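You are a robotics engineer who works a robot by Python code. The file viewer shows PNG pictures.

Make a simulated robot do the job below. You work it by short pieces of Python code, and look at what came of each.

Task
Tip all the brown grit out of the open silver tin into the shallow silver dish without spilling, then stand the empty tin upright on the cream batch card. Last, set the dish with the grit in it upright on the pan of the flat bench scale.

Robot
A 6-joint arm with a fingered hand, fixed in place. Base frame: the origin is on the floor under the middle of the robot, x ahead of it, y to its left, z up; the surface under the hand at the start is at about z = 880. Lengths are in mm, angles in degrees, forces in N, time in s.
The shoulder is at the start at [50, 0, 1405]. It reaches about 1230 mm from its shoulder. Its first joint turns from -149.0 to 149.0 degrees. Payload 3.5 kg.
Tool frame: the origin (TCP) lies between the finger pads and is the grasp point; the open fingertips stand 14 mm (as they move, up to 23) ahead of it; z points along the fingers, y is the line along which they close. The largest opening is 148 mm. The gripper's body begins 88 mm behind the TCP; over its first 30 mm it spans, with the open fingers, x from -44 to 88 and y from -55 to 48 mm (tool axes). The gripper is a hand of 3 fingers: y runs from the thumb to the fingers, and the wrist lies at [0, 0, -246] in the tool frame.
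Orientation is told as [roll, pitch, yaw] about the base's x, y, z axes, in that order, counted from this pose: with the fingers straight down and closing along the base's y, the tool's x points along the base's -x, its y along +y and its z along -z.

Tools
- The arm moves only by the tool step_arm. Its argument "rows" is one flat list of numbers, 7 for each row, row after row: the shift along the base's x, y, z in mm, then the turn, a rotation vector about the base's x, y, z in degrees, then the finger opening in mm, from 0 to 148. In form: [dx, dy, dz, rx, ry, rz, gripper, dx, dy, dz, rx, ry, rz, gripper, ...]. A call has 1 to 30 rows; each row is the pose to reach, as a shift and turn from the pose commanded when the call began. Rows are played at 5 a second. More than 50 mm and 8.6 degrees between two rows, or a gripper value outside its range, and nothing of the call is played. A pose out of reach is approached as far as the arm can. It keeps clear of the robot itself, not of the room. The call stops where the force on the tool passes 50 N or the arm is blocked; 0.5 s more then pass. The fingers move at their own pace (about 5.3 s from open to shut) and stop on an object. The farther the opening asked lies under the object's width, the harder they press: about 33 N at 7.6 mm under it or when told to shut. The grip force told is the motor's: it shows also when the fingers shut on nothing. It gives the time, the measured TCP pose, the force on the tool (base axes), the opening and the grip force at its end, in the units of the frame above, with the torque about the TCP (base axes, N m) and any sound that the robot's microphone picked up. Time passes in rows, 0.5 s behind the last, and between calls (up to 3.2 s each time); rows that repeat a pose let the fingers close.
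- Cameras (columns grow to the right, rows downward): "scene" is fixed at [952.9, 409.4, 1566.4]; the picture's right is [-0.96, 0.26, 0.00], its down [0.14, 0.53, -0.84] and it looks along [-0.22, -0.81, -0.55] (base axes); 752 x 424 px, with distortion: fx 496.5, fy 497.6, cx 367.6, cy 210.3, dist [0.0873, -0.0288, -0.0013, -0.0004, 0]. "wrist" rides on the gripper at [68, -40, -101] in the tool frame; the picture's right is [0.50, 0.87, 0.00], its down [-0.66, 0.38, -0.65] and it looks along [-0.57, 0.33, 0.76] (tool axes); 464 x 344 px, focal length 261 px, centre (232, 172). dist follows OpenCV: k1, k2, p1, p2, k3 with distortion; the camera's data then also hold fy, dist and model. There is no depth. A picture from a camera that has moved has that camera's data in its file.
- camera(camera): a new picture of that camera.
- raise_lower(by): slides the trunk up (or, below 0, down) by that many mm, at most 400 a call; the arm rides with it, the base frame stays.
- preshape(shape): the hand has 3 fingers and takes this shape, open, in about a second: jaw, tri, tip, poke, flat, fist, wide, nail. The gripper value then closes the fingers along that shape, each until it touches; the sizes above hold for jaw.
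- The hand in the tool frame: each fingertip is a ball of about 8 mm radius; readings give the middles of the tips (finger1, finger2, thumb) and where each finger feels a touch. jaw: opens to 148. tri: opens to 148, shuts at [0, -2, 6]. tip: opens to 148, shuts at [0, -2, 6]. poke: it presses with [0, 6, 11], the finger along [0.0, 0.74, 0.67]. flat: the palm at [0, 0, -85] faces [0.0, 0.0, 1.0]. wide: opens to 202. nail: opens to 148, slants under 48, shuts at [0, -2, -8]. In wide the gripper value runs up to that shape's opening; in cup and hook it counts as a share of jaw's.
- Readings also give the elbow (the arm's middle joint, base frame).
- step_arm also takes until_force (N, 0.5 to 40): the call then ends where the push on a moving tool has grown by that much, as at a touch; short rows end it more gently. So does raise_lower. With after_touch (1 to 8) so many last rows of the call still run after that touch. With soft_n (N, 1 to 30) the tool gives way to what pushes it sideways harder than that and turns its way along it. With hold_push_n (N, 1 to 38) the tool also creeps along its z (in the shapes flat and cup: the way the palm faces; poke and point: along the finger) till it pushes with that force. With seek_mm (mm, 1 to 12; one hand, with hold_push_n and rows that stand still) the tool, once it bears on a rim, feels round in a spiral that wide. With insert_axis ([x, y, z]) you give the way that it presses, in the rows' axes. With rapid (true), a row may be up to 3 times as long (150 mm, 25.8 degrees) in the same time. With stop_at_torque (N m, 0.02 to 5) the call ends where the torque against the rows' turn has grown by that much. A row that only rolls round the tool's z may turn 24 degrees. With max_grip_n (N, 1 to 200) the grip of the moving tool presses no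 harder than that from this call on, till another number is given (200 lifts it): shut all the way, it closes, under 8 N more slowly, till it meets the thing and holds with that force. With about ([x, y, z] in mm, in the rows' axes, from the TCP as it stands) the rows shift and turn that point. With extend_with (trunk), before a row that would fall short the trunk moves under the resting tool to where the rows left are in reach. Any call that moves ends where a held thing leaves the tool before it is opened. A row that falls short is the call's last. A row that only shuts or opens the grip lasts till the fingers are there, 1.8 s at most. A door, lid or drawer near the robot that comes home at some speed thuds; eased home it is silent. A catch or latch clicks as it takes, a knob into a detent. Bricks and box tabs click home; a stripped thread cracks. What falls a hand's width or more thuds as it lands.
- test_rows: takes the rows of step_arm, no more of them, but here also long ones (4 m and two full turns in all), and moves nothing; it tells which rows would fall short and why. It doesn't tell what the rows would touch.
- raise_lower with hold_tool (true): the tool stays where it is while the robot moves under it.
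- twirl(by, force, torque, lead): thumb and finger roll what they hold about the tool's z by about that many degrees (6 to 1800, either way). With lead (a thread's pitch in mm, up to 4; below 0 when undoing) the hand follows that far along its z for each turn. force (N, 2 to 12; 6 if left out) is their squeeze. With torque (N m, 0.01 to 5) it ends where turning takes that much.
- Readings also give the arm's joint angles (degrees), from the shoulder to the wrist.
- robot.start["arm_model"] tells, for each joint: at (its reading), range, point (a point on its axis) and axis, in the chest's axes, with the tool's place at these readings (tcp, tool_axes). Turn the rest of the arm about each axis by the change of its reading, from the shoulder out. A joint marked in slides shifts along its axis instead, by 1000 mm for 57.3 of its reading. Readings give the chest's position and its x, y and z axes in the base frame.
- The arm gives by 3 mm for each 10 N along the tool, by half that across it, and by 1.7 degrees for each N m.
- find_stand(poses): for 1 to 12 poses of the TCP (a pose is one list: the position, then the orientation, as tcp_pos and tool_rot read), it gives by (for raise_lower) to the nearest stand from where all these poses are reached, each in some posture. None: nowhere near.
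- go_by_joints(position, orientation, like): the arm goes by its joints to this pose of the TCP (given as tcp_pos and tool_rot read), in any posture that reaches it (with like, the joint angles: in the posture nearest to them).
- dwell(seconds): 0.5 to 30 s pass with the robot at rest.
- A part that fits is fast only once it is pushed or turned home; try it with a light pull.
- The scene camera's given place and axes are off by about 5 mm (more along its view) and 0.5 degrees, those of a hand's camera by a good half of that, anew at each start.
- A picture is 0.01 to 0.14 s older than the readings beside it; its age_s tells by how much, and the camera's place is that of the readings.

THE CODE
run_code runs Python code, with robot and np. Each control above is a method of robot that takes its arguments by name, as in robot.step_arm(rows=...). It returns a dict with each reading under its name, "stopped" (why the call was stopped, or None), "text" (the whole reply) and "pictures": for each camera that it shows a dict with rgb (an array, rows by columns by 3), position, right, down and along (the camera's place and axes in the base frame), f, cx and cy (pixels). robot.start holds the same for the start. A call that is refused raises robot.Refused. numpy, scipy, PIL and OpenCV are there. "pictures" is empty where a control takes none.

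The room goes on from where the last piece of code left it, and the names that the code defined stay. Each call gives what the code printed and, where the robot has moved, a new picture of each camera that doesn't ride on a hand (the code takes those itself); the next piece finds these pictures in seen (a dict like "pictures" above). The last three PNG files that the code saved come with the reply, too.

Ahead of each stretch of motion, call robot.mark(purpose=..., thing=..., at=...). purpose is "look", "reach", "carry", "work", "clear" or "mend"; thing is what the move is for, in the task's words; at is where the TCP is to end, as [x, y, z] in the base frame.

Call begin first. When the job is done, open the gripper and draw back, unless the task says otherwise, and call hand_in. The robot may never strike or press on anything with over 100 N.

Request:
begin()

```text
The code runs in /workdir/runs/start0.
time: 0.0
tcp_pos: [652.4, -595.4, 1158.2]
tool_rot: [0.0, 0.0, 0.0]
wrist_force: [-0.9, 0.3, 0.2]
moment: [0.01, -0.02, 0.02]
opening: 148.0
grip_force: 0.0
shape: jaw
fingertips: [[71.3, 41.3, 6.5], [-71.1, 41.4, 5.4], [0.1, -81.7, 5.8]]
joint angles: [44.7, 0.0, 11.7, 11.6, 0.0, -90.0, -134.7]
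elbow: [577.0, -522.6, 1402.5]
trunk travel left (down, up): [-920.0, 50.0]
chest position: [-0.9, -0.0, 1403.5]
chest axes: [[1.0, 0.0, 0.0], [0.0, 1.0, 0.0001], [0.0, -0.0001, 1.0]]
at 0 s; pictures: scene
```

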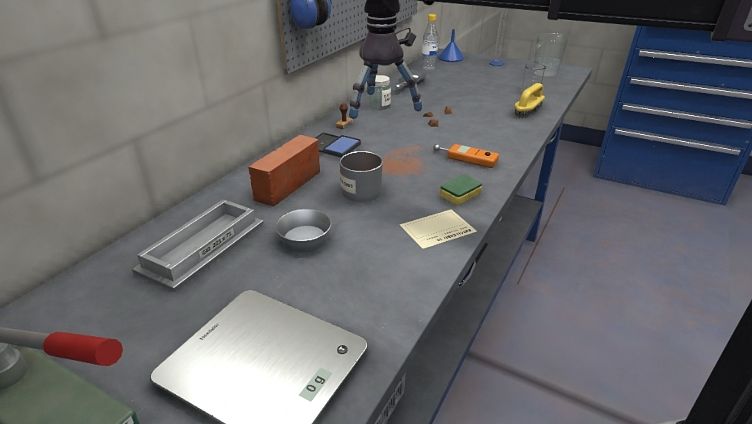

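```python
import cv2, json
from PIL import Image
print({k:v for k,v in robot.start.items() if k not in('pictures',)})
s=robot.camera(camera='scene'); w=robot.camera(camera='wrist')
S=s['pictures']['scene']; W=w['pictures']['wrist']
print({k:v for k,v in S.items() if k!='rgb'}); print({k:v for k,v in W.items() if k!='rgb'})
def save(im,name,sc=1,box=None):
    im=np.asarray(im).astype(np.uint8)
    if box: im=im[box[1]:box[3],box[0]:box[2]]
    Image.fromarray(im).resize((int(im.shape[1]*sc),int(im.shape[0]*sc)),Image.BICUBIC).save(name)
save(S['rgb'],'s0.png',2)
save(S['rgb'],'s0z.png',6,(250,125,490,275))
save(W['rgb'],'w0.png',3)
```

```text
{'stopped': None, 'text': 'time: 0.0\ntcp_pos: [652.4, -595.4, 1158.2]\ntool_rot: [0.0, 0.0, 0.0]\nwrist_force: [-0.9, 0.3, 0.2]\nmoment: [0.01, -0.02, 0.02]\nopening: 148.0\ngrip_force: 0.0\nshape: jaw\nfingertips: [[71.3, 41.3, 6.5], [-71.1, 41.4, 5.4], [0.1, -81.7, 5.8]]\njoint angles: [44.7, 0.0, 11.7, 11.6, 0.0, -90.0, -134.7]\nelbow: [577.0, -522.6, 1402.5]\ntrunk travel left (down, up): [-920.0, 50.0]\nchest position: [-0.9, -0.0, 1403.5]\nchest axes: [[1.0, 0.0, 0.0], [0.0, 1.0, 0.0001], [0.0, -0.0001, 1.0]]', 'time': 0.0, 'tcp_pos': [652.4, -595.4, 1158.2], 'tool_rot': [0.0, 0.0, 0.0], 'wrist_force': [-0.9, 0.3, 0.2], 'moment': [0.01, -0.02, 0.02], 'opening': 148.0, 'grip_force': 0.0, 'shape': 'jaw', 'fingertips': [[71.3, 41.3, 6.5], [-71.1, 41.4, 5.4], [0.1, -81.7, 5.8]], 'joint angles': [44.7, 0.0, 11.7, 11.6, 0.0, -90.0, -134.7], 'elbow': [577.0, -522.6, 1402.5], 'trunk travel left (down, up)': [-920.0, 50.0], 'chest position': [-0.9, -0.0, 1403.5], 'chest axes': [[1.0, 0.0, 0.0], [0.0, 1.0, 0.0001], [0.0, -0.0001, 1.0]], 'arm_model': {'at': [44.7, 0.0, 11.73, 11.56, -0.01, -90.0, -134.7], 'range': [[-147.0, 147.0], [0.0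, 0.0], [0.0, 16.0], [0.0, 16.0], [-164.0, 164.0], [-115.0, 115.0], [-172.0, 172.0]], 'point': [[50.0, 0.1, -109.9], [50.0, 0.1, 0.1], [423.0, -369.1, 0.1], [580.6, -525.0, 0.1], [580.6, -525.0, 0.1], [651.7, -595.4, 0.1], [651.7, -595.4, -64.9]], 'axis': [[0.0, -0.0001, -1.0], [0.0, 0.0, 0.0], [0.7108, -0.7034, 0.0], [0.7108, -0.7034, 0.0], [0.7108, -0.7034, 0.0], [-0.7034, -0.7108, 0.0002], [-0.0001, -0.0001, -1.0]], 'slides': [False, False, True, True, False, False, False], 'tcp': [651.7, -595.4, -245.6], 'tool_axes': [[-1.0, 0.0001, 0.0001], [0.0001, 1.0, -0.0001], [-0.0001, -0.0001, -1.0]]}}
{'position': array([ 952.9,  409.4, 1566.4]), 'right': array([-0.9647,  0.2633,  0.    ]), 'down': array([ 0.144 ,  0.5277, -0.8371]), 'along': array([-0.2204, -0.8076, -0.547 ]), 'f': 496.5, 'cx': 367.6, 'cy': 210.3, 'fy': 497.6, 'dist': array([ 0.0873, -0.0288, -0.0013, -0.0004,  0.    ]), 'model': 'radial', 'age_s': 0.039}
{'position': array([ 582.3, -634.5, 1261. ]), 'right': array([-4.999e-01,  8.661e-01, -3.000e-04]), 'down': array([0.6554, 0.3785, 0.6536]), 'along': array([ 0.5662,  0.3265, -0.7569]), 'f': 260.8, 'cx': 232.0, 'cy': 172.0, 'age_s': 0.047}
at 0 s; pictures: s0.png, s0z.png, w0.png
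```

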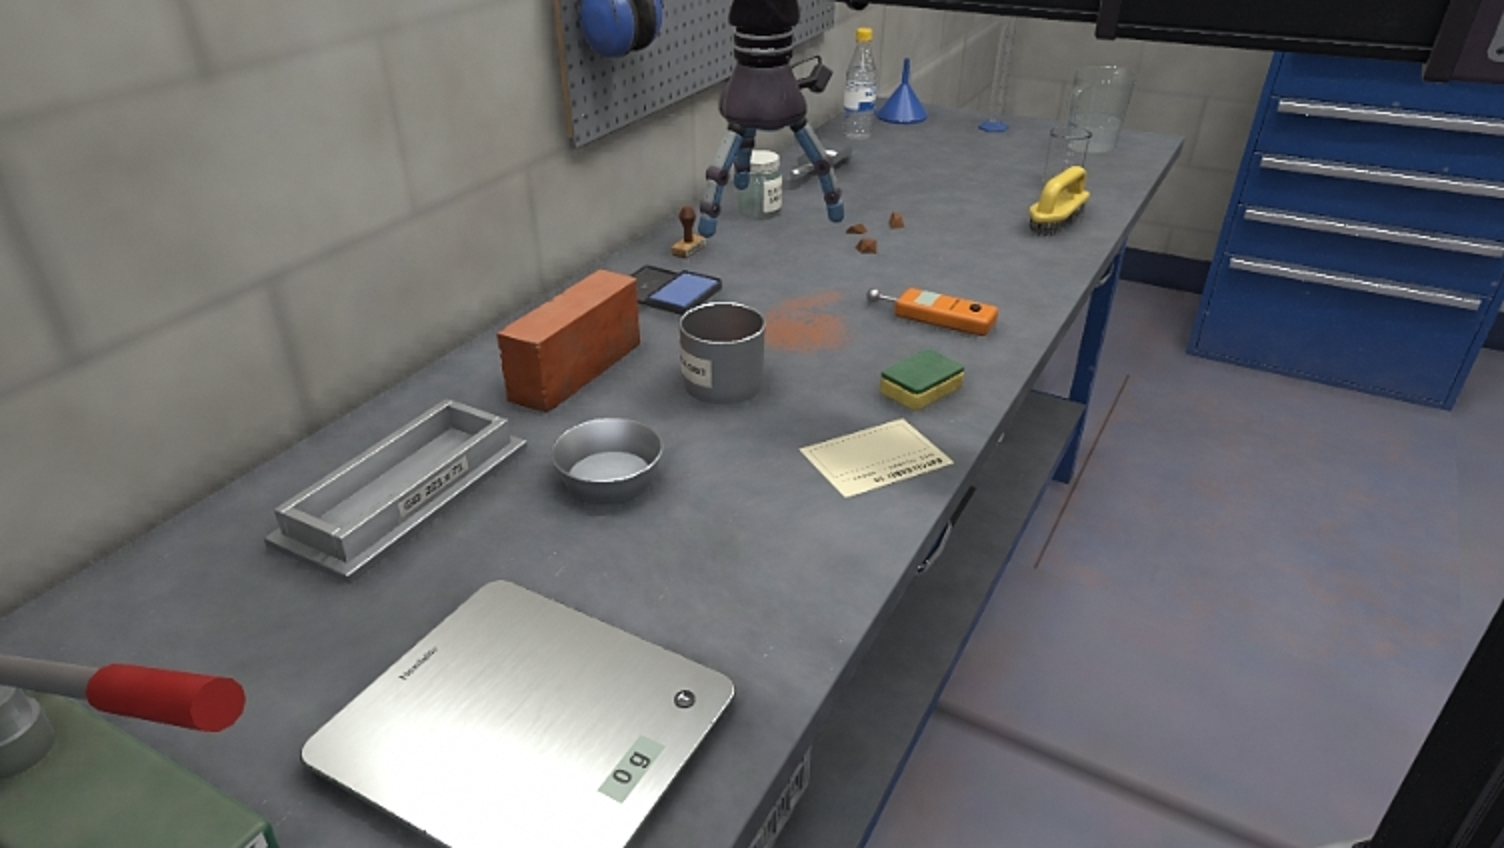

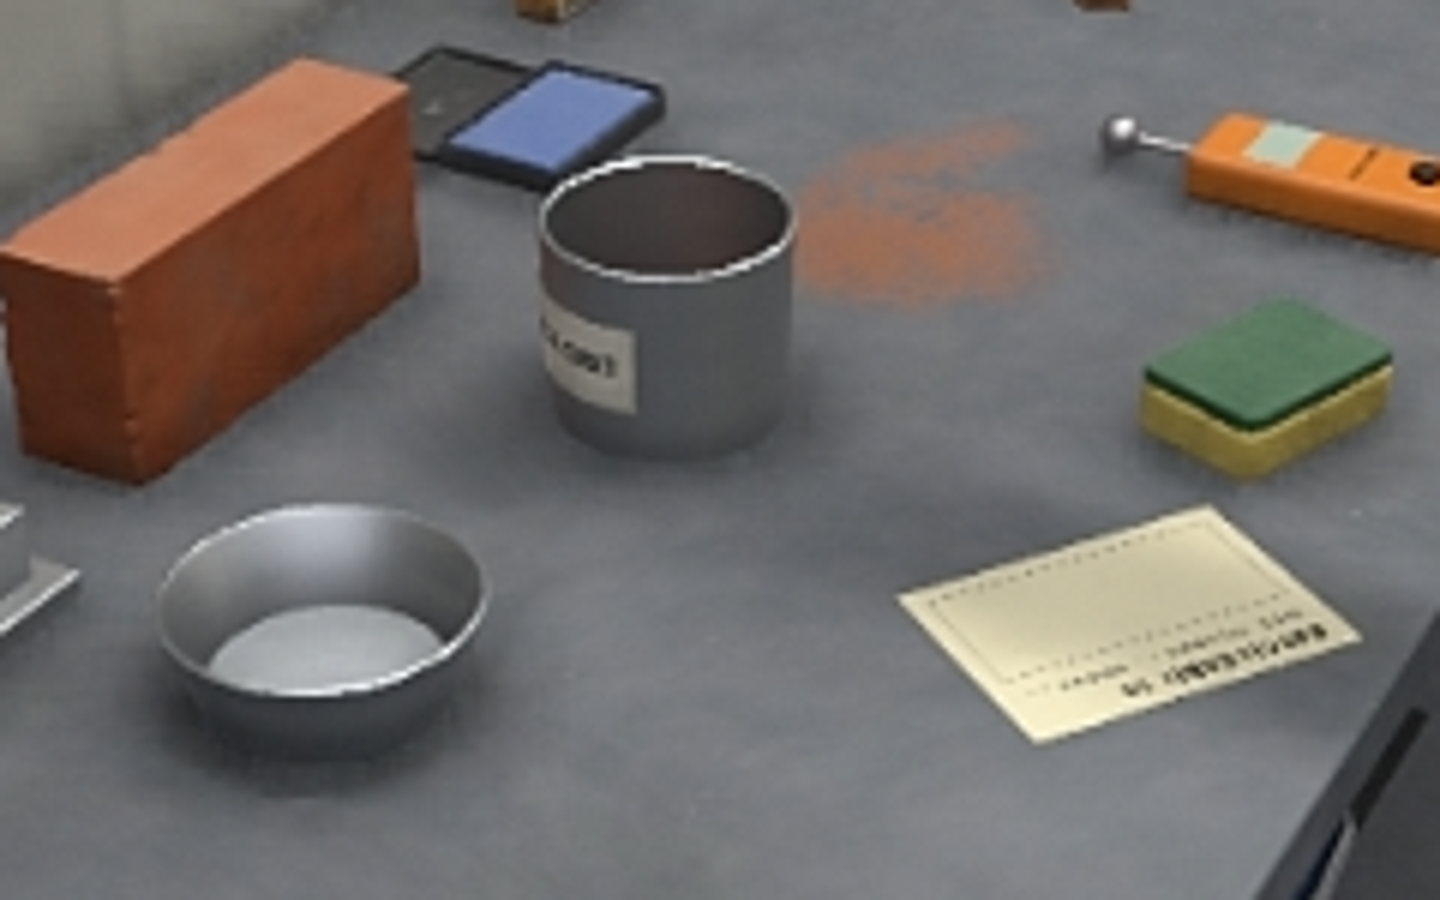

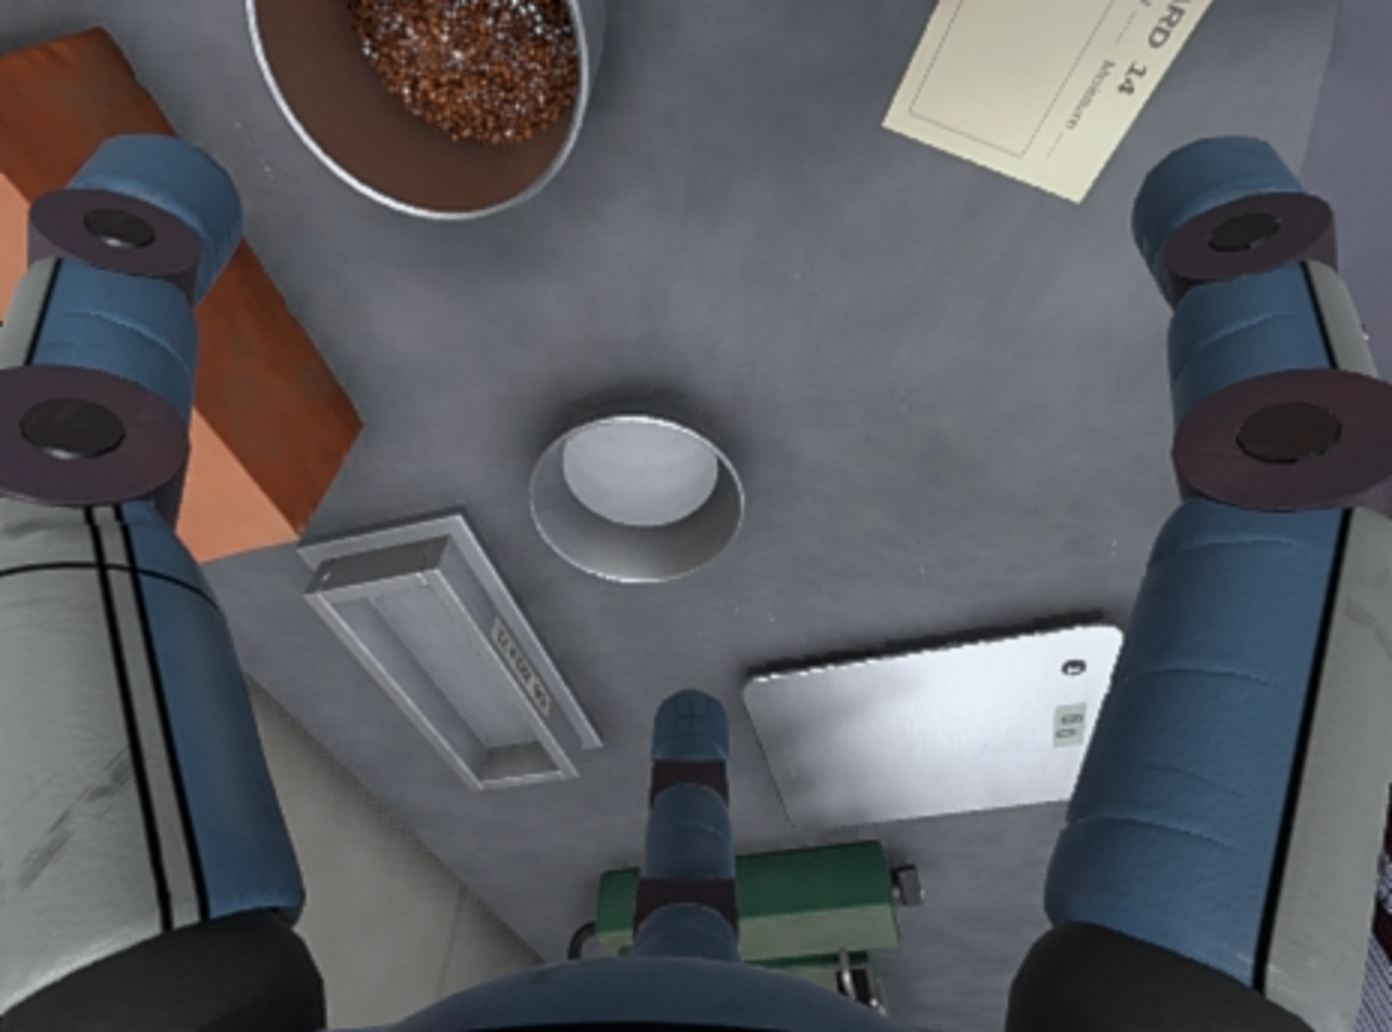

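```python
from scipy.optimize import least_squares
from scipy.spatial.transform import Rotation as Rot
def Kd(C):
    K=np.array([[C['f'],0,C['cx']],[0,C.get('fy',C['f']),C['cy']],[0,0,1.]])
    return K,np.array(C.get('dist',np.zeros(5)),float)
def Rc(C):
    M=np.array([C['right'],C['down'],C['along']],float); u,_,v=np.linalg.svd(M); return u@v
def proj(C,P):
    P=np.atleast_2d(P).astype(float); K,d=Kd(C)
    Q=(P-C['position'])@Rc(C).T
    return cv2.projectPoints(Q,np.zeros(3),np.zeros(3),K,d)[0][:,0]
def ray(C,uv):
    K,d=Kd(C); p=cv2.undistortPoints(np.array(uv,float).reshape(-1,1,2),K,d)[:,0]
    r=np.c_[p,np.ones(len(p))]@Rc(C); return r/np.linalg.norm(r,axis=1)[:,None]
def onz(C,uv,z):
    r=ray(C,uv); return C['position']+r*((z-C['position'][2])/r[:,2])[:,None]
def tri(obs):
    A=np.zeros((3,3));b=np.zeros(3)
    for C,uv in obs:
        r=ray(C,uv)[0]; M=np.eye(3)-np.outer(r,r); A+=M; b+=M@C['position']
    P=np.linalg.solve(A,b); return P,[np.round(proj(C,P)[0]-uv,1) for C,uv in obs]
np.set_printoptions(precision=1,suppress=True)
sz=lambda p:(np.array(p,float)+.5)/6-.5+[250,125]
s2=lambda p:(np.array(p,float)+.5)/2-.5
w3=lambda p:(np.array(p,float)+.5)/3-.5
print('card a',tri([(S,sz([897,598])),(W,w3([882,125]))]))
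print('card b',tri([(S,sz([1038,745])),(W,w3([1080,204]))]))
print('brick',tri([(S,sz([143,487])),(W,w3([303,535]))]))
print('brick',tri([(S,sz([143,487])),(W,w3([363,425]))]))
print('mould',tri([(S,s2([527,441])),(W,w3([461,513]))]))
print('button',tri([(S,s2([684,698])),(W,w3([1073,667]))]))
print('card',onz(S,sz([[897,598],[1038,745],[1362,638],[1210,505]]),880))
def circ(c,r,n=720):
    t=np.linspace(0,2*np.pi,n); return np.c_[c[0]+r*np.cos(t),c[1]+r*np.sin(t),np.full(n,c[2])]
def fitc(obs,x0):
    def res(x):
        out=[]
        for C,uv in obs:
            P=onz(C,uv,x[2]); d=np.linalg.norm(P[:,:2]-x[:2],axis=1)
            Q=P.copy(); Q[:,:2]=x[:2]+(P[:,:2]-x[:2])*(x[3]/d)[:,None]
            out+=list(np.sign(d-x[3])*np.linalg.norm(proj(C,Q)-uv,axis=1))
        return out
    r=least_squares(res,x0); return r.x,np.std(r.fun)
tinS=sz([[542,220],[560,185],[610,163],[670,157],[730,167],[775,190],[793,218],[775,252],[730,272],[670,280],[610,274],[560,250]])
tinW=w3([[251,10],[265,65],[300,130],[350,180],[410,210],[460,216],[510,203],[555,165],[580,110],[585,55],[575,5]])
dishS=sz([[161,608],[185,560],[240,523],[330,505],[410,518],[465,550],[488,592],[470,635],[410,675],[320,695],[240,686],[185,655]])
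dishW=w3([[531,495],[545,450],[580,425],[635,416],[690,430],[730,462],[744,502],[730,545],[690,572],[640,581],[585,569],[545,535]])
print('tin',fitc([(S,tinS),(W,tinW)],[700,-600,960,45]))
print('dish',fitc([(S,dishS),(W,dishW)],[800,-450,910,55]))
save(S['rgb'],'s0z2.png',5,(130,270,390,424))
```

```text
card a (array([ 622.8, -516.2,  886.3]), [array([-0.4, -0. ]), array([ 0.6, -0.5])])
card b (array([ 602.6, -412.7,  885. ]), [array([-0.8,  0.1]), array([ 1.2, -0.8])])
brick (array([ 921.2, -664. ,  923.9]), [array([-8.4, -9. ]), array([ 15.2, -11.6])])
brick (array([ 901.7, -675.2,  885.6]), [array([0.8, 0.6]), array([-1.1,  1. ])])
mould (array([ 932.2, -605. ,  892.6]), [array([1.1, 0.8]), array([-1.3,  1.2])])
button (array([ 840.8, -168.5,  899.9]), [array([0.2, 0. ]), array([-0.1,  0.1])])
card [[ 619.  -524.4  880. ]
 [ 598.3 -418.5  880. ]
 [ 450.9 -450.   880. ]
 [ 470.  -555.   880. ]]
tin (array([ 669.8, -684.9,  977.6,   51.5]), np.float64(0.8004123997890916))
dish (array([ 846.4, -522.3,  922.7,   60.7]), np.float64(0.7812501862410706))
at 0 s; pictures: s0z2.png
```

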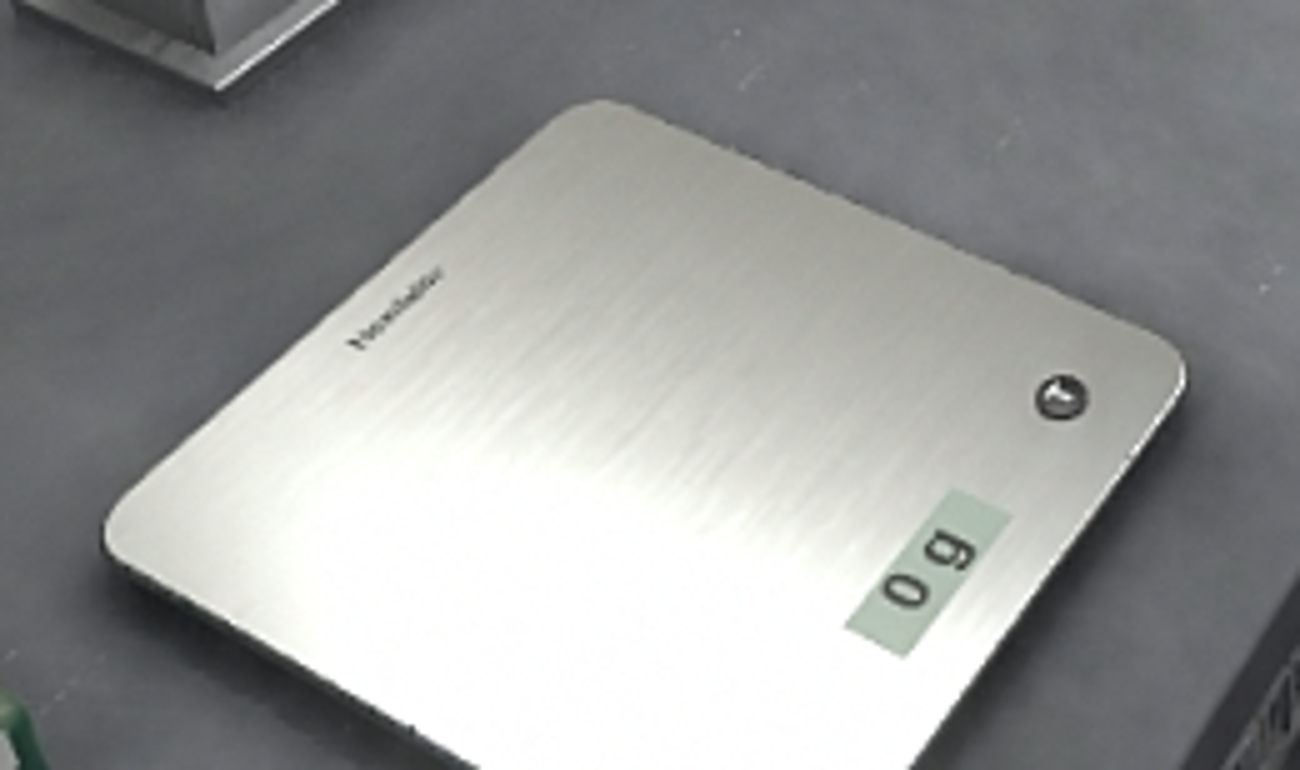

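```python
R0=np.diag([-1.,1,-1])
def Rt(rpy): return Rot.from_euler('xyz',rpy,degrees=True).as_matrix()@R0
def rpy(R): return Rot.from_matrix(R@R0.T).as_euler('xyz',degrees=True)
def topdown(C,z,x0=250,x1=1300,y0=-1150,y1=100,name='map.png'):
    xs=np.arange(x1,x0,-1.);ys=np.arange(y1,y0,-1.)
    X,Y=np.meshgrid(xs,ys,indexing='ij')
    uv=proj(C,np.c_[X.ravel(),Y.ravel(),np.full(X.size,z)]).reshape(X.shape+(2,)).astype(np.float32)
    im=cv2.remap(np.asarray(C['rgb']).astype(np.uint8),uv[...,0],uv[...,1],cv2.INTER_CUBIC).copy()
    for x in range(300,x1,100):
        cv2.line(im,(0,x1-x),(im.shape[1],x1-x),(0,255,0),1); cv2.putText(im,f'x{x}',(0,x1-x-2),0,.5,(255,255,0))
    for y in range(-1100,y1,100):
        cv2.line(im,(y1-y,0),(y1-y,im.shape[0]),(0,255,0),1); cv2.putText(im,f'y{y}',(y1-y,12),0,.5,(255,255,0))
    Image.fromarray(im).save(name)
topdown(S,883)
def overlay(C,sets,name,sc=3,box=None):
    im=np.asarray(C['rgb']).astype(np.uint8); o=np.zeros(2)
    if box: im=im[box[1]:box[3],box[0]:box[2]]; o=np.array(box[:2])
    im=cv2.resize(im,None,fx=sc,fy=sc,interpolation=cv2.INTER_CUBIC)
    cols=[(255,0,0),(0,255,0),(255,255,0),(0,255,255),(255,0,255)]
    for i,P in enumerate(sets):
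        for uv in proj(C,P):
            q=(uv-o+.5)*sc-.5
            if abs(q).max()<1e4: cv2.circle(im,(int(round(q[0])),int(round(q[1]))),1 if len(P)>10 else 3,cols[i%5],-1)
    Image.fromarray(im).save(name)
tips=np.array(robot.start['tcp_pos'])+np.array(robot.start['fingertips'])@R0.T
sets=[tips,circ([669.8,-684.9,977.6],51.5,60),circ([669.8,-684.9,883],51.5,60),circ([846.4,-522.3,922.7],60.7,60),circ([846.4,-522.3,885],45,60)]
overlay(S,sets,'o1.png',6,(260,60,450,265)); overlay(W,sets,'o2.png',3)
```

```text
at 0 s; pictures: map.png, o1.png, o2.png
```

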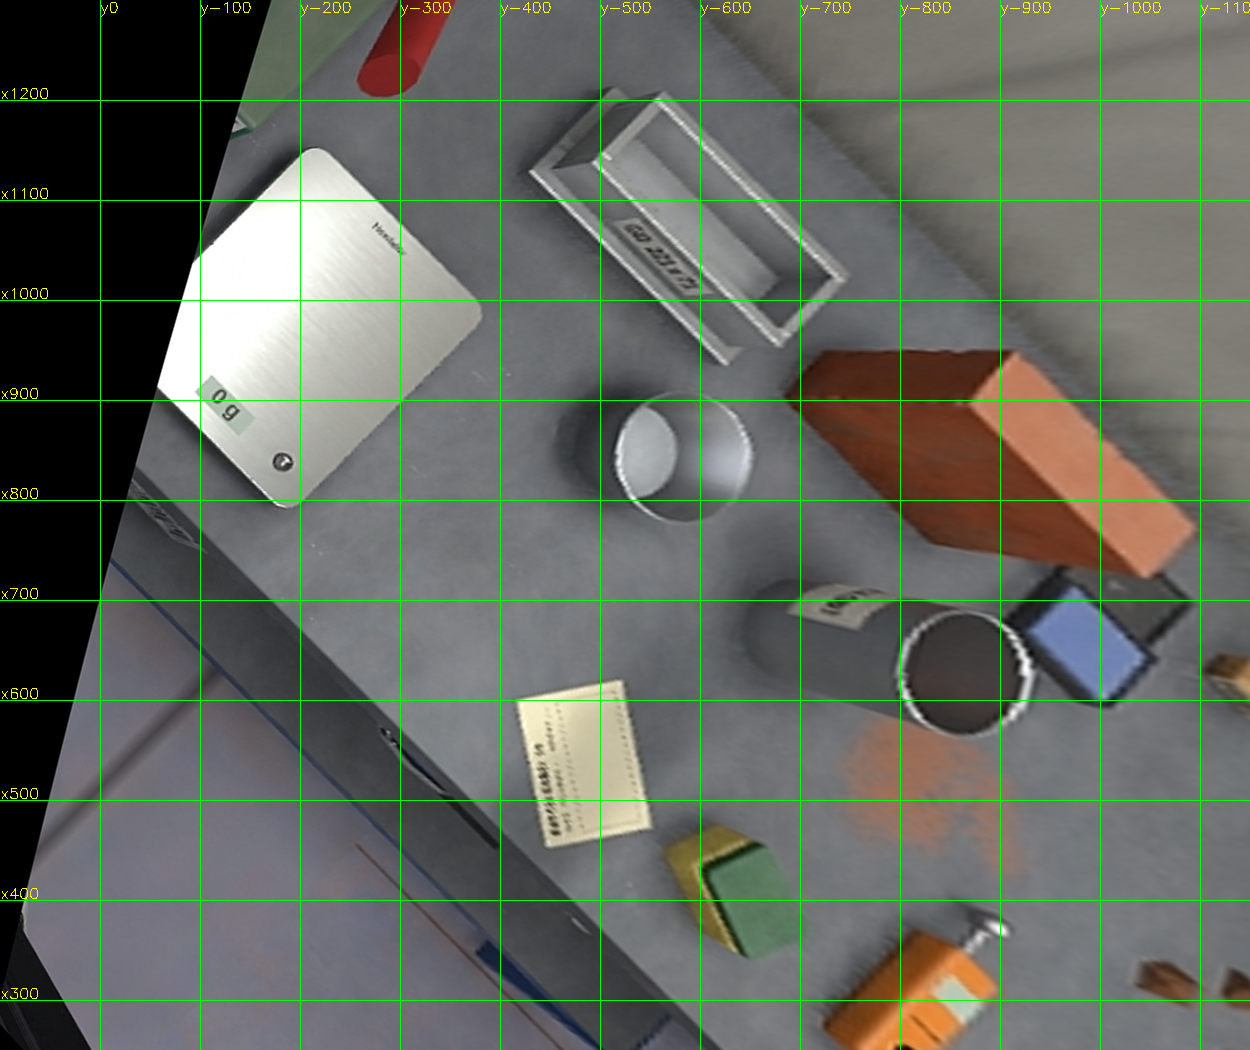

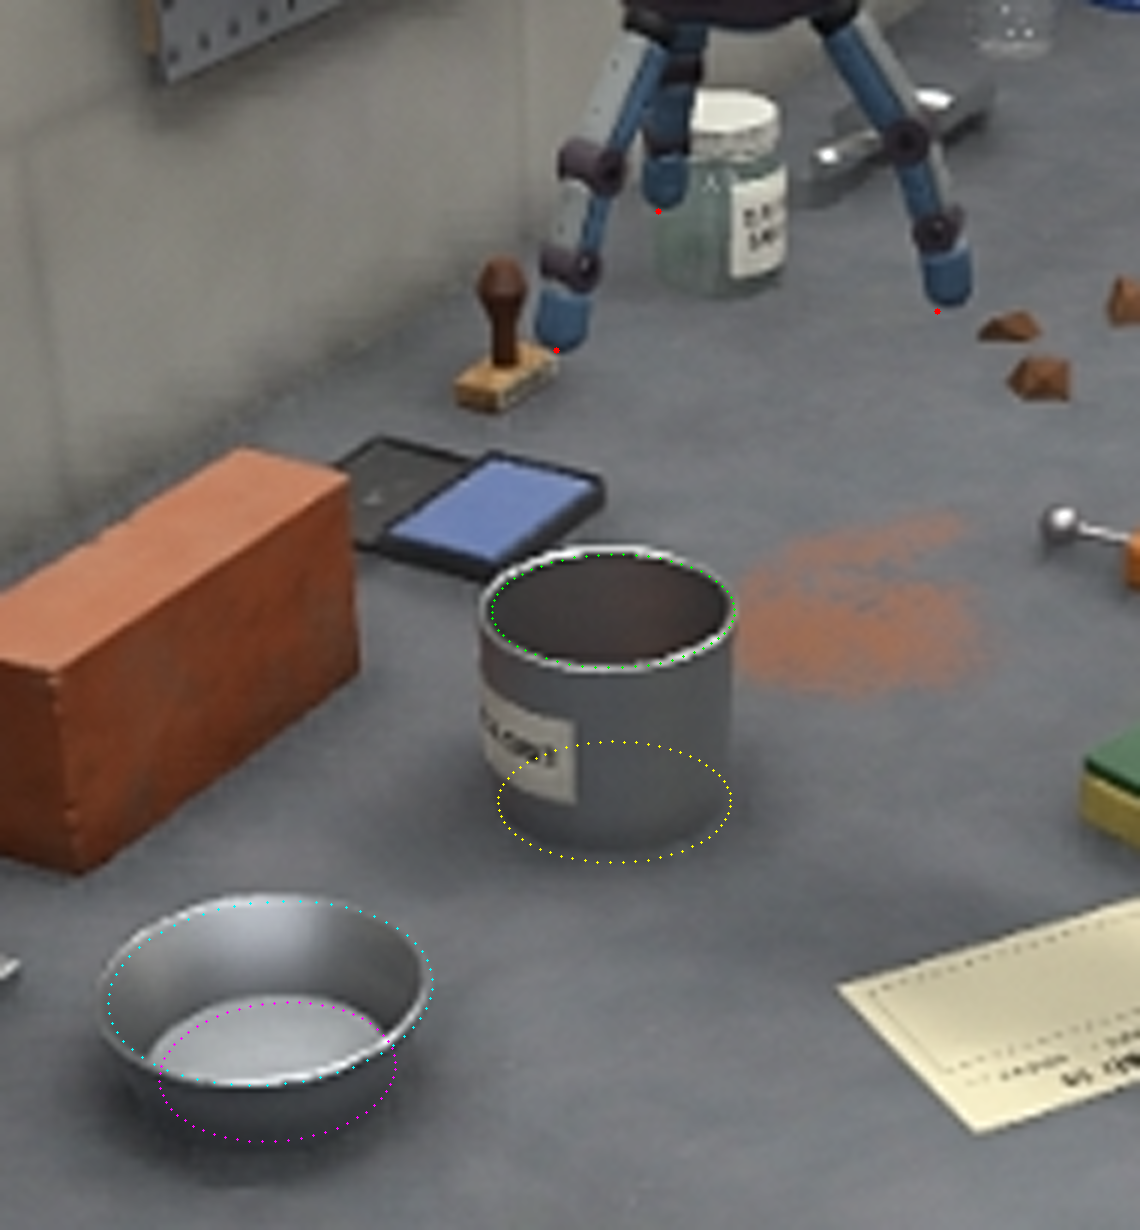

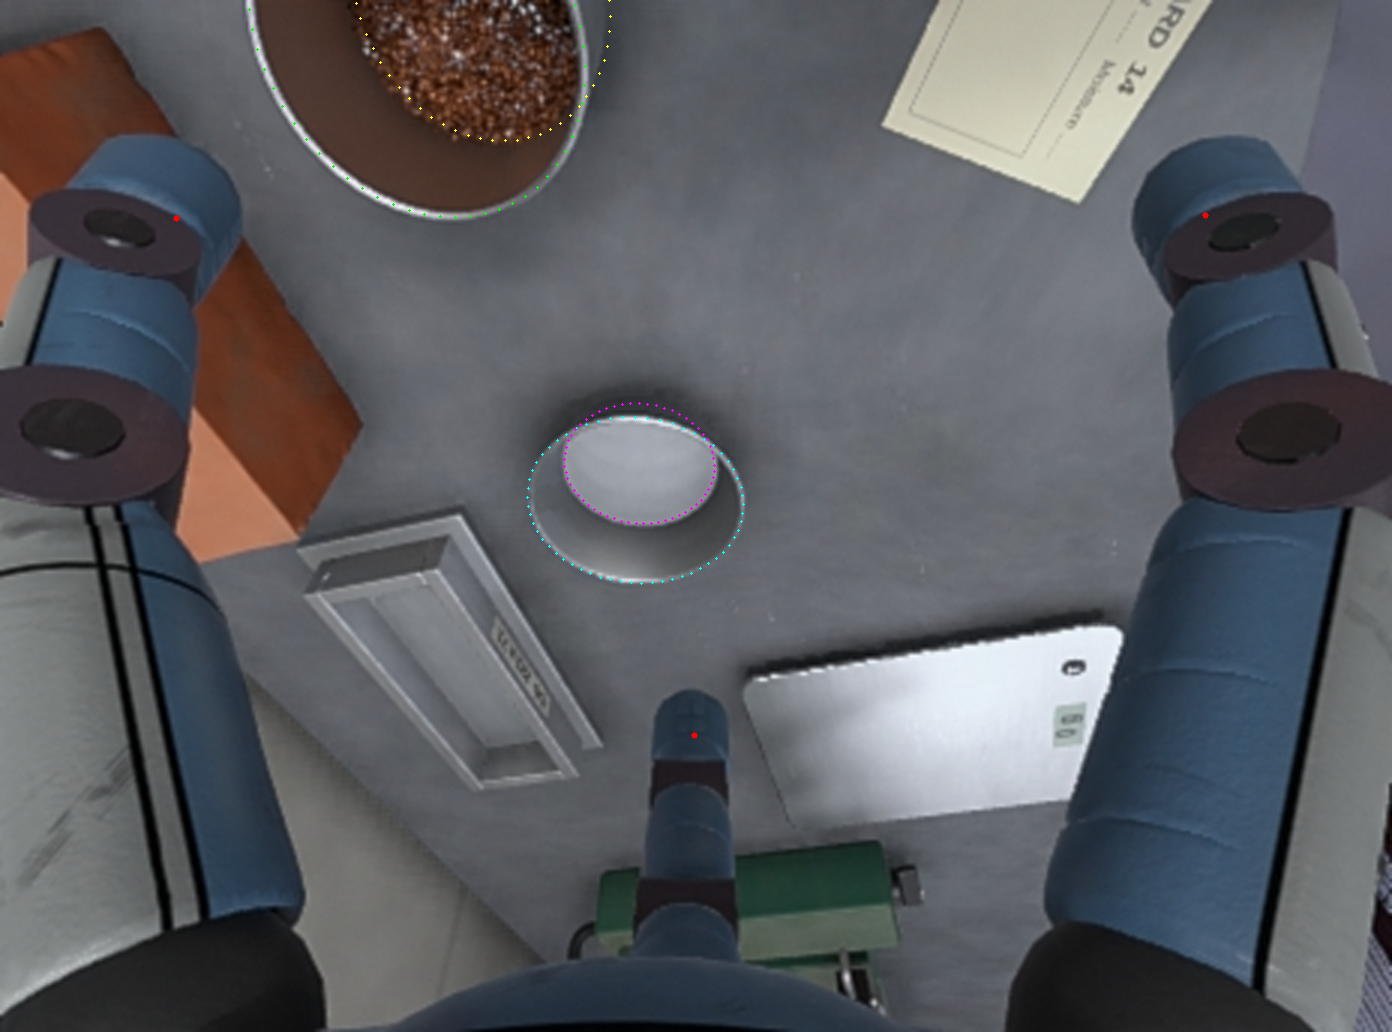

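```python
def avg(cam,n=6):
    L=[robot.camera(camera=cam)['pictures'][cam] for i in range(n)]
    C=dict(L[-1]); C['rgb']=np.mean([l['rgb'] for l in L],0); return C
S=avg('scene'); W=avg('wrist')
save(S['rgb'],'a.png',10,(340,0,440,120))
save(255*(S['rgb']/255)**.5,'b.png',3.5,(340,0,752,80))
save(S['rgb'],'c.png',10,(268,142,393,262))
```

```text
at 0 s; pictures: a.png, b.png, c.png
```

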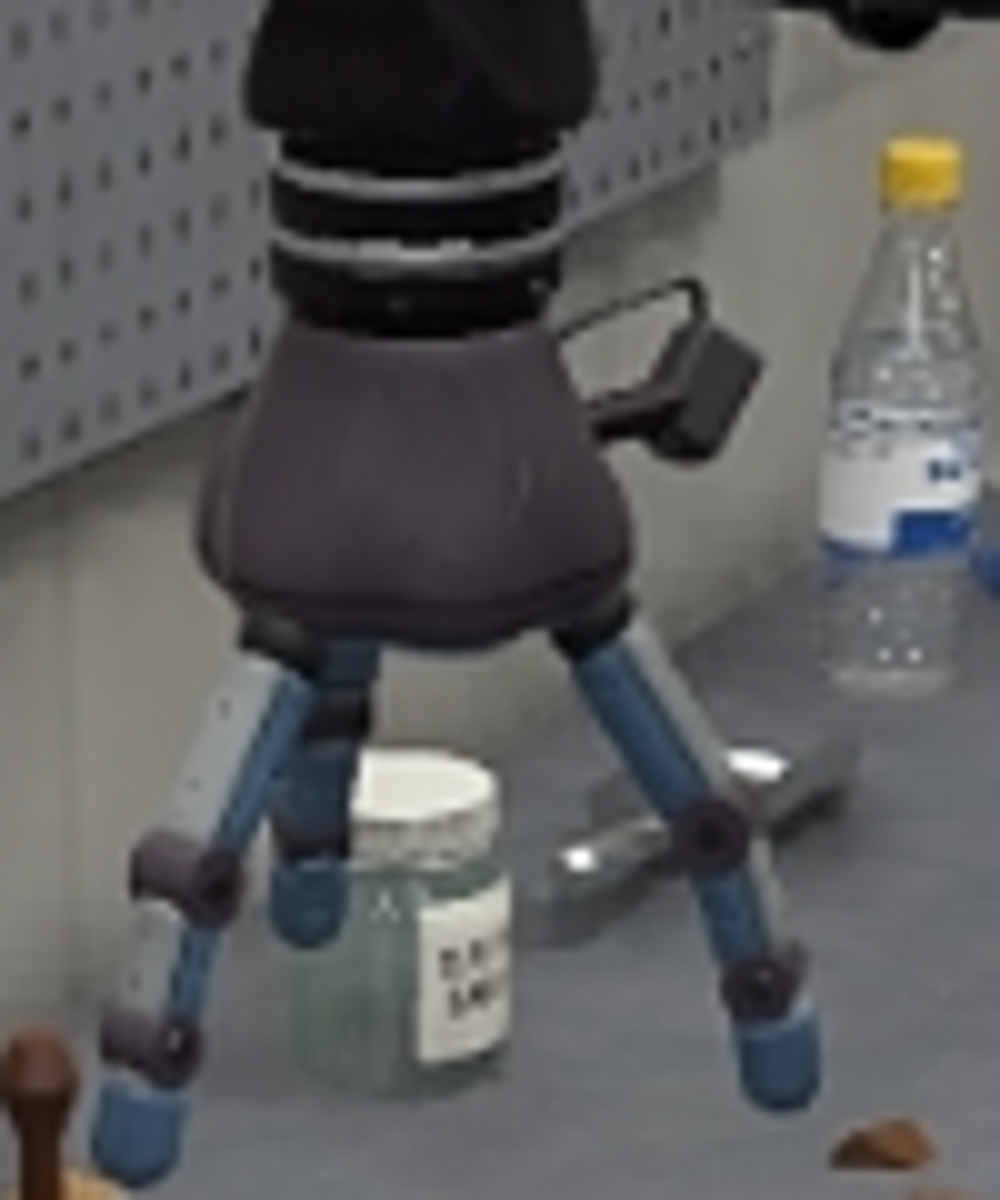

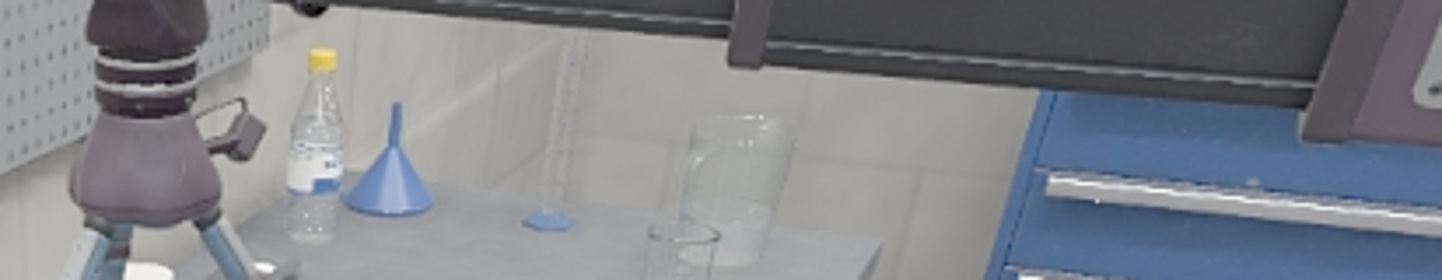

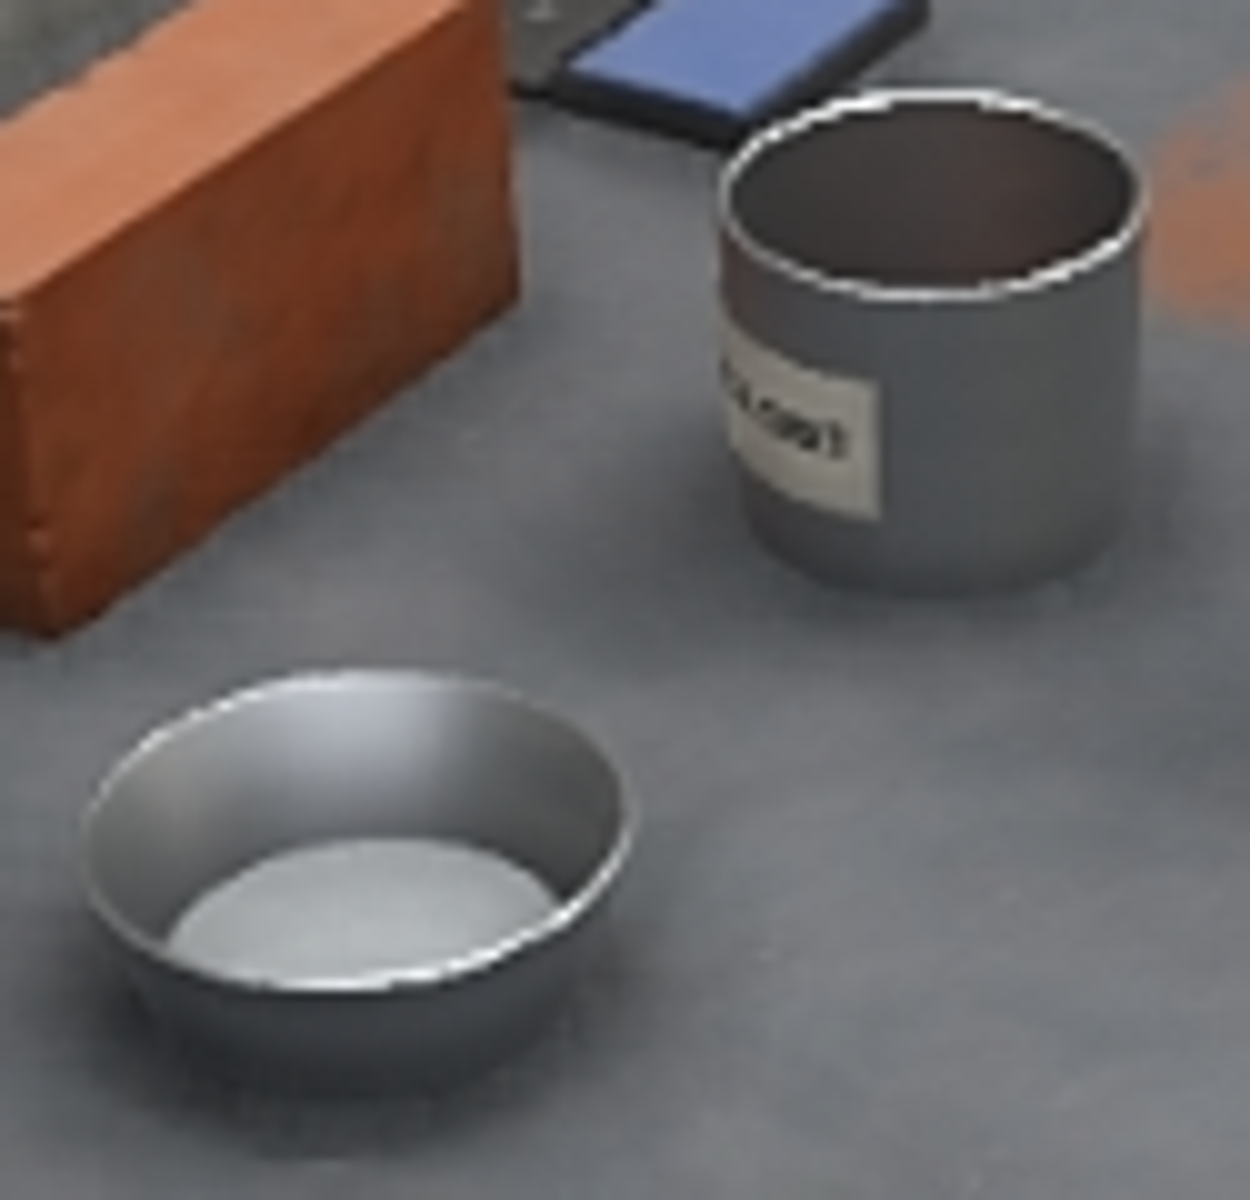

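```python
pa=lambda p:(np.array(p,float)+.5)/10-.5+[340,0]
pb=lambda p:(np.array(p,float)+.5)/3.5-.5+[340,0]
pc=lambda p:(np.array(p,float)+.5)/10-.5+[268,142]
tipS=pa([[781,1070],[136,1146],[308,912]])
tinS=pc([[724,195],[745,152],[800,117],[870,100],[930,96],[1000,102],[1070,126],[1122,160],[1140,198],[1115,245],[1050,279],[980,293],[930,296],[850,287],[790,268],[740,232]])
dishS=pc([[84,845],[105,783],[160,733],[250,690],[370,674],[480,687],[570,725],[618,775],[631,820],[610,872],[560,917],[460,968],[330,987],[220,974],[150,946],[100,895]])
def adj(C,p):
    D=dict(C); M=Rc(C)@Rot.from_rotvec(p[3:6],degrees=True).as_matrix().T
    D['position']=C['position']+p[:3]; D['right'],D['down'],D['along']=M; return D
def cres(C,uv,x):
    P=onz(C,uv,x[2]); d=np.linalg.norm(P[:,:2]-x[:2],axis=1)
    Q=P.copy(); Q[:,:2]=x[:2]+(P[:,:2]-x[:2])*(x[3]/d)[:,None]
    return list(np.sign(d-x[3])*np.linalg.norm(proj(C,Q)-uv,axis=1))
pts=[(sz([897,598]),w3([882,125]),1),(sz([1038,745]),w3([1080,204]),1),(pc([52,643]),w3([363,425]),1),(s2([684,698]),w3([1073,667]),0)]
def res(x):
    A=adj(S,x[:6]);B=adj(W,x[6:12]); zt=x[12]
    r=list(x[:3]/4)+list(x[3:6]/.4)+list(x[6:9]/2)+list(x[9:12]/.25)+[(zt-880)/4]
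    r+=list((proj(A,tips)-tipS).ravel()/.4)
    r+=list(np.array(cres(A,tinS,x[13:17])+cres(B,tinW,x[13:17])+cres(A,dishS,x[17:21])+cres(B,dishW,x[17:21]))/.4)
    for i,(a,b,t) in enumerate(pts):
        P=x[21+3*i:24+3*i]; r+=list((proj(A,P)[0]-a)/.5)+list((proj(B,P)[0]-b)/.5)
        if t: r.append((P[2]-zt)/.7)
    return r
x0=np.r_[np.zeros(12),880,670,-685,975,52,846,-522,920,61,622,-516,882,602,-412,882,901,-675,882,840,-168,900]
o=least_squares(res,x0); x=o.x; sd=np.sqrt(np.diag(np.linalg.inv(o.jac.T@o.jac)))
print(np.round(x[:12],2).tolist(),'\ntable',x[12],'tin',x[13:17],'dish',x[17:21],x[21:],'rms',np.std(o.fun)); print(sd[12:21])
pS=x[:6].copy(); pW=x[6:12].copy(); SA=adj(S,pS); WA=adj(W,pW); ZT=x[12]; TIN=x[13:17].copy(); DISH=x[17:21].copy()
print('card',onz(SA,sz([[897,598],[1038,745],[1362,638],[1210,505]]),ZT))
T0=np.array(robot.start['tcp_pos'])
def onplane(C,uv,p0,n):
    r=ray(C,uv); return C['position']+r*(((p0-C['position'])@n)/(r@n))[:,None]
e=R0@np.array([.866,.5,0]); n=np.cross(e,[0,0,1.]); n*=np.sign(n[1])
for off,uv in[(0,[[590,630],[781,1070]]),(9,[[708,838],[757,990]])]:
    P=onplane(SA,pa(uv),T0+n*off,n)-T0; print('f1',np.c_[P@e,-P[:,2]])
P=onplane(WA,w3([[1288,433],[1245,231]]),T0-n*9,n)-T0; print('f1 wristcam',np.c_[P@e,-P[:,2]])
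a=np.array([.7108,-.7034,0]); n=np.array([.7034,.7108,0])
for off,uv in[(0,[[310,17],[280,3]]),(35,[[400,12],[720,38]]),(42,[[745,68],[800,68],[1295,107]]),(50,[[1320,142],[1430,145]])]:
    P=onplane(SA,pb(uv),np.array([50,0,1403.5])+n*off,n)-[50,0,1403.5]; print('arm',np.c_[P@a,P[:,2]])
sets=[circ(TIN,TIN[3],60),circ([*TIN[:2],ZT],TIN[3]-5,60),circ([*TIN[:2],ZT+8],TIN[3],60),circ(DISH,DISH[3],60),circ([*DISH[:2],ZT+3],45,60)]
overlay(SA,sets,'o1.png',10,(268,142,393,262)); overlay(WA,sets,'o2.png',6,(70,0,270,205))
```

```text
[0.94, -2.16, -4.22, 0.29, -0.07, 0.06, 0.88, -0.26, 1.15, -0.13, -0.05, -0.02] 
table 877.6303462948842 tin [ 674.6 -687.8  966.7   53.5] dish [ 852.2 -520.6  916.1   61.4] [ 625.8 -514.5  877.6  605.6 -409.7  877.7  908.  -676.1  877.5  844.3
 -164.5  896.3] rms 0.6366854628040236
[1.8 1.  2.2 1.4 0.3 1.1 2.1 1.6 0.3]
card [[ 625.1 -514.2  877.6]
 [ 604.3 -409.9  877.6]
 [ 458.5 -440.9  877.6]
 [ 477.9 -544.1  877.6]]
f1 [[ 37.7 -85.8]
 [ 83.3   4.9]]
f1 [[ 66.3 -47.6]
 [ 78.5 -15.9]]
f1 wristcam [[ 65.3 -47.2]
 [ 77.  -15.7]]
arm [[749.  -41.1]
 [766.9 -35.9]]
arm [[685.8 -26.9]
 [530.  -24.8]]
arm [[515.1 -34.9]
 [491.6 -32.7]
 [304.1 -30.8]]
arm [[292.1 -41.2]
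 [257.4 -38.6]]
at 0 s; pictures: o1.png, o2.png
```

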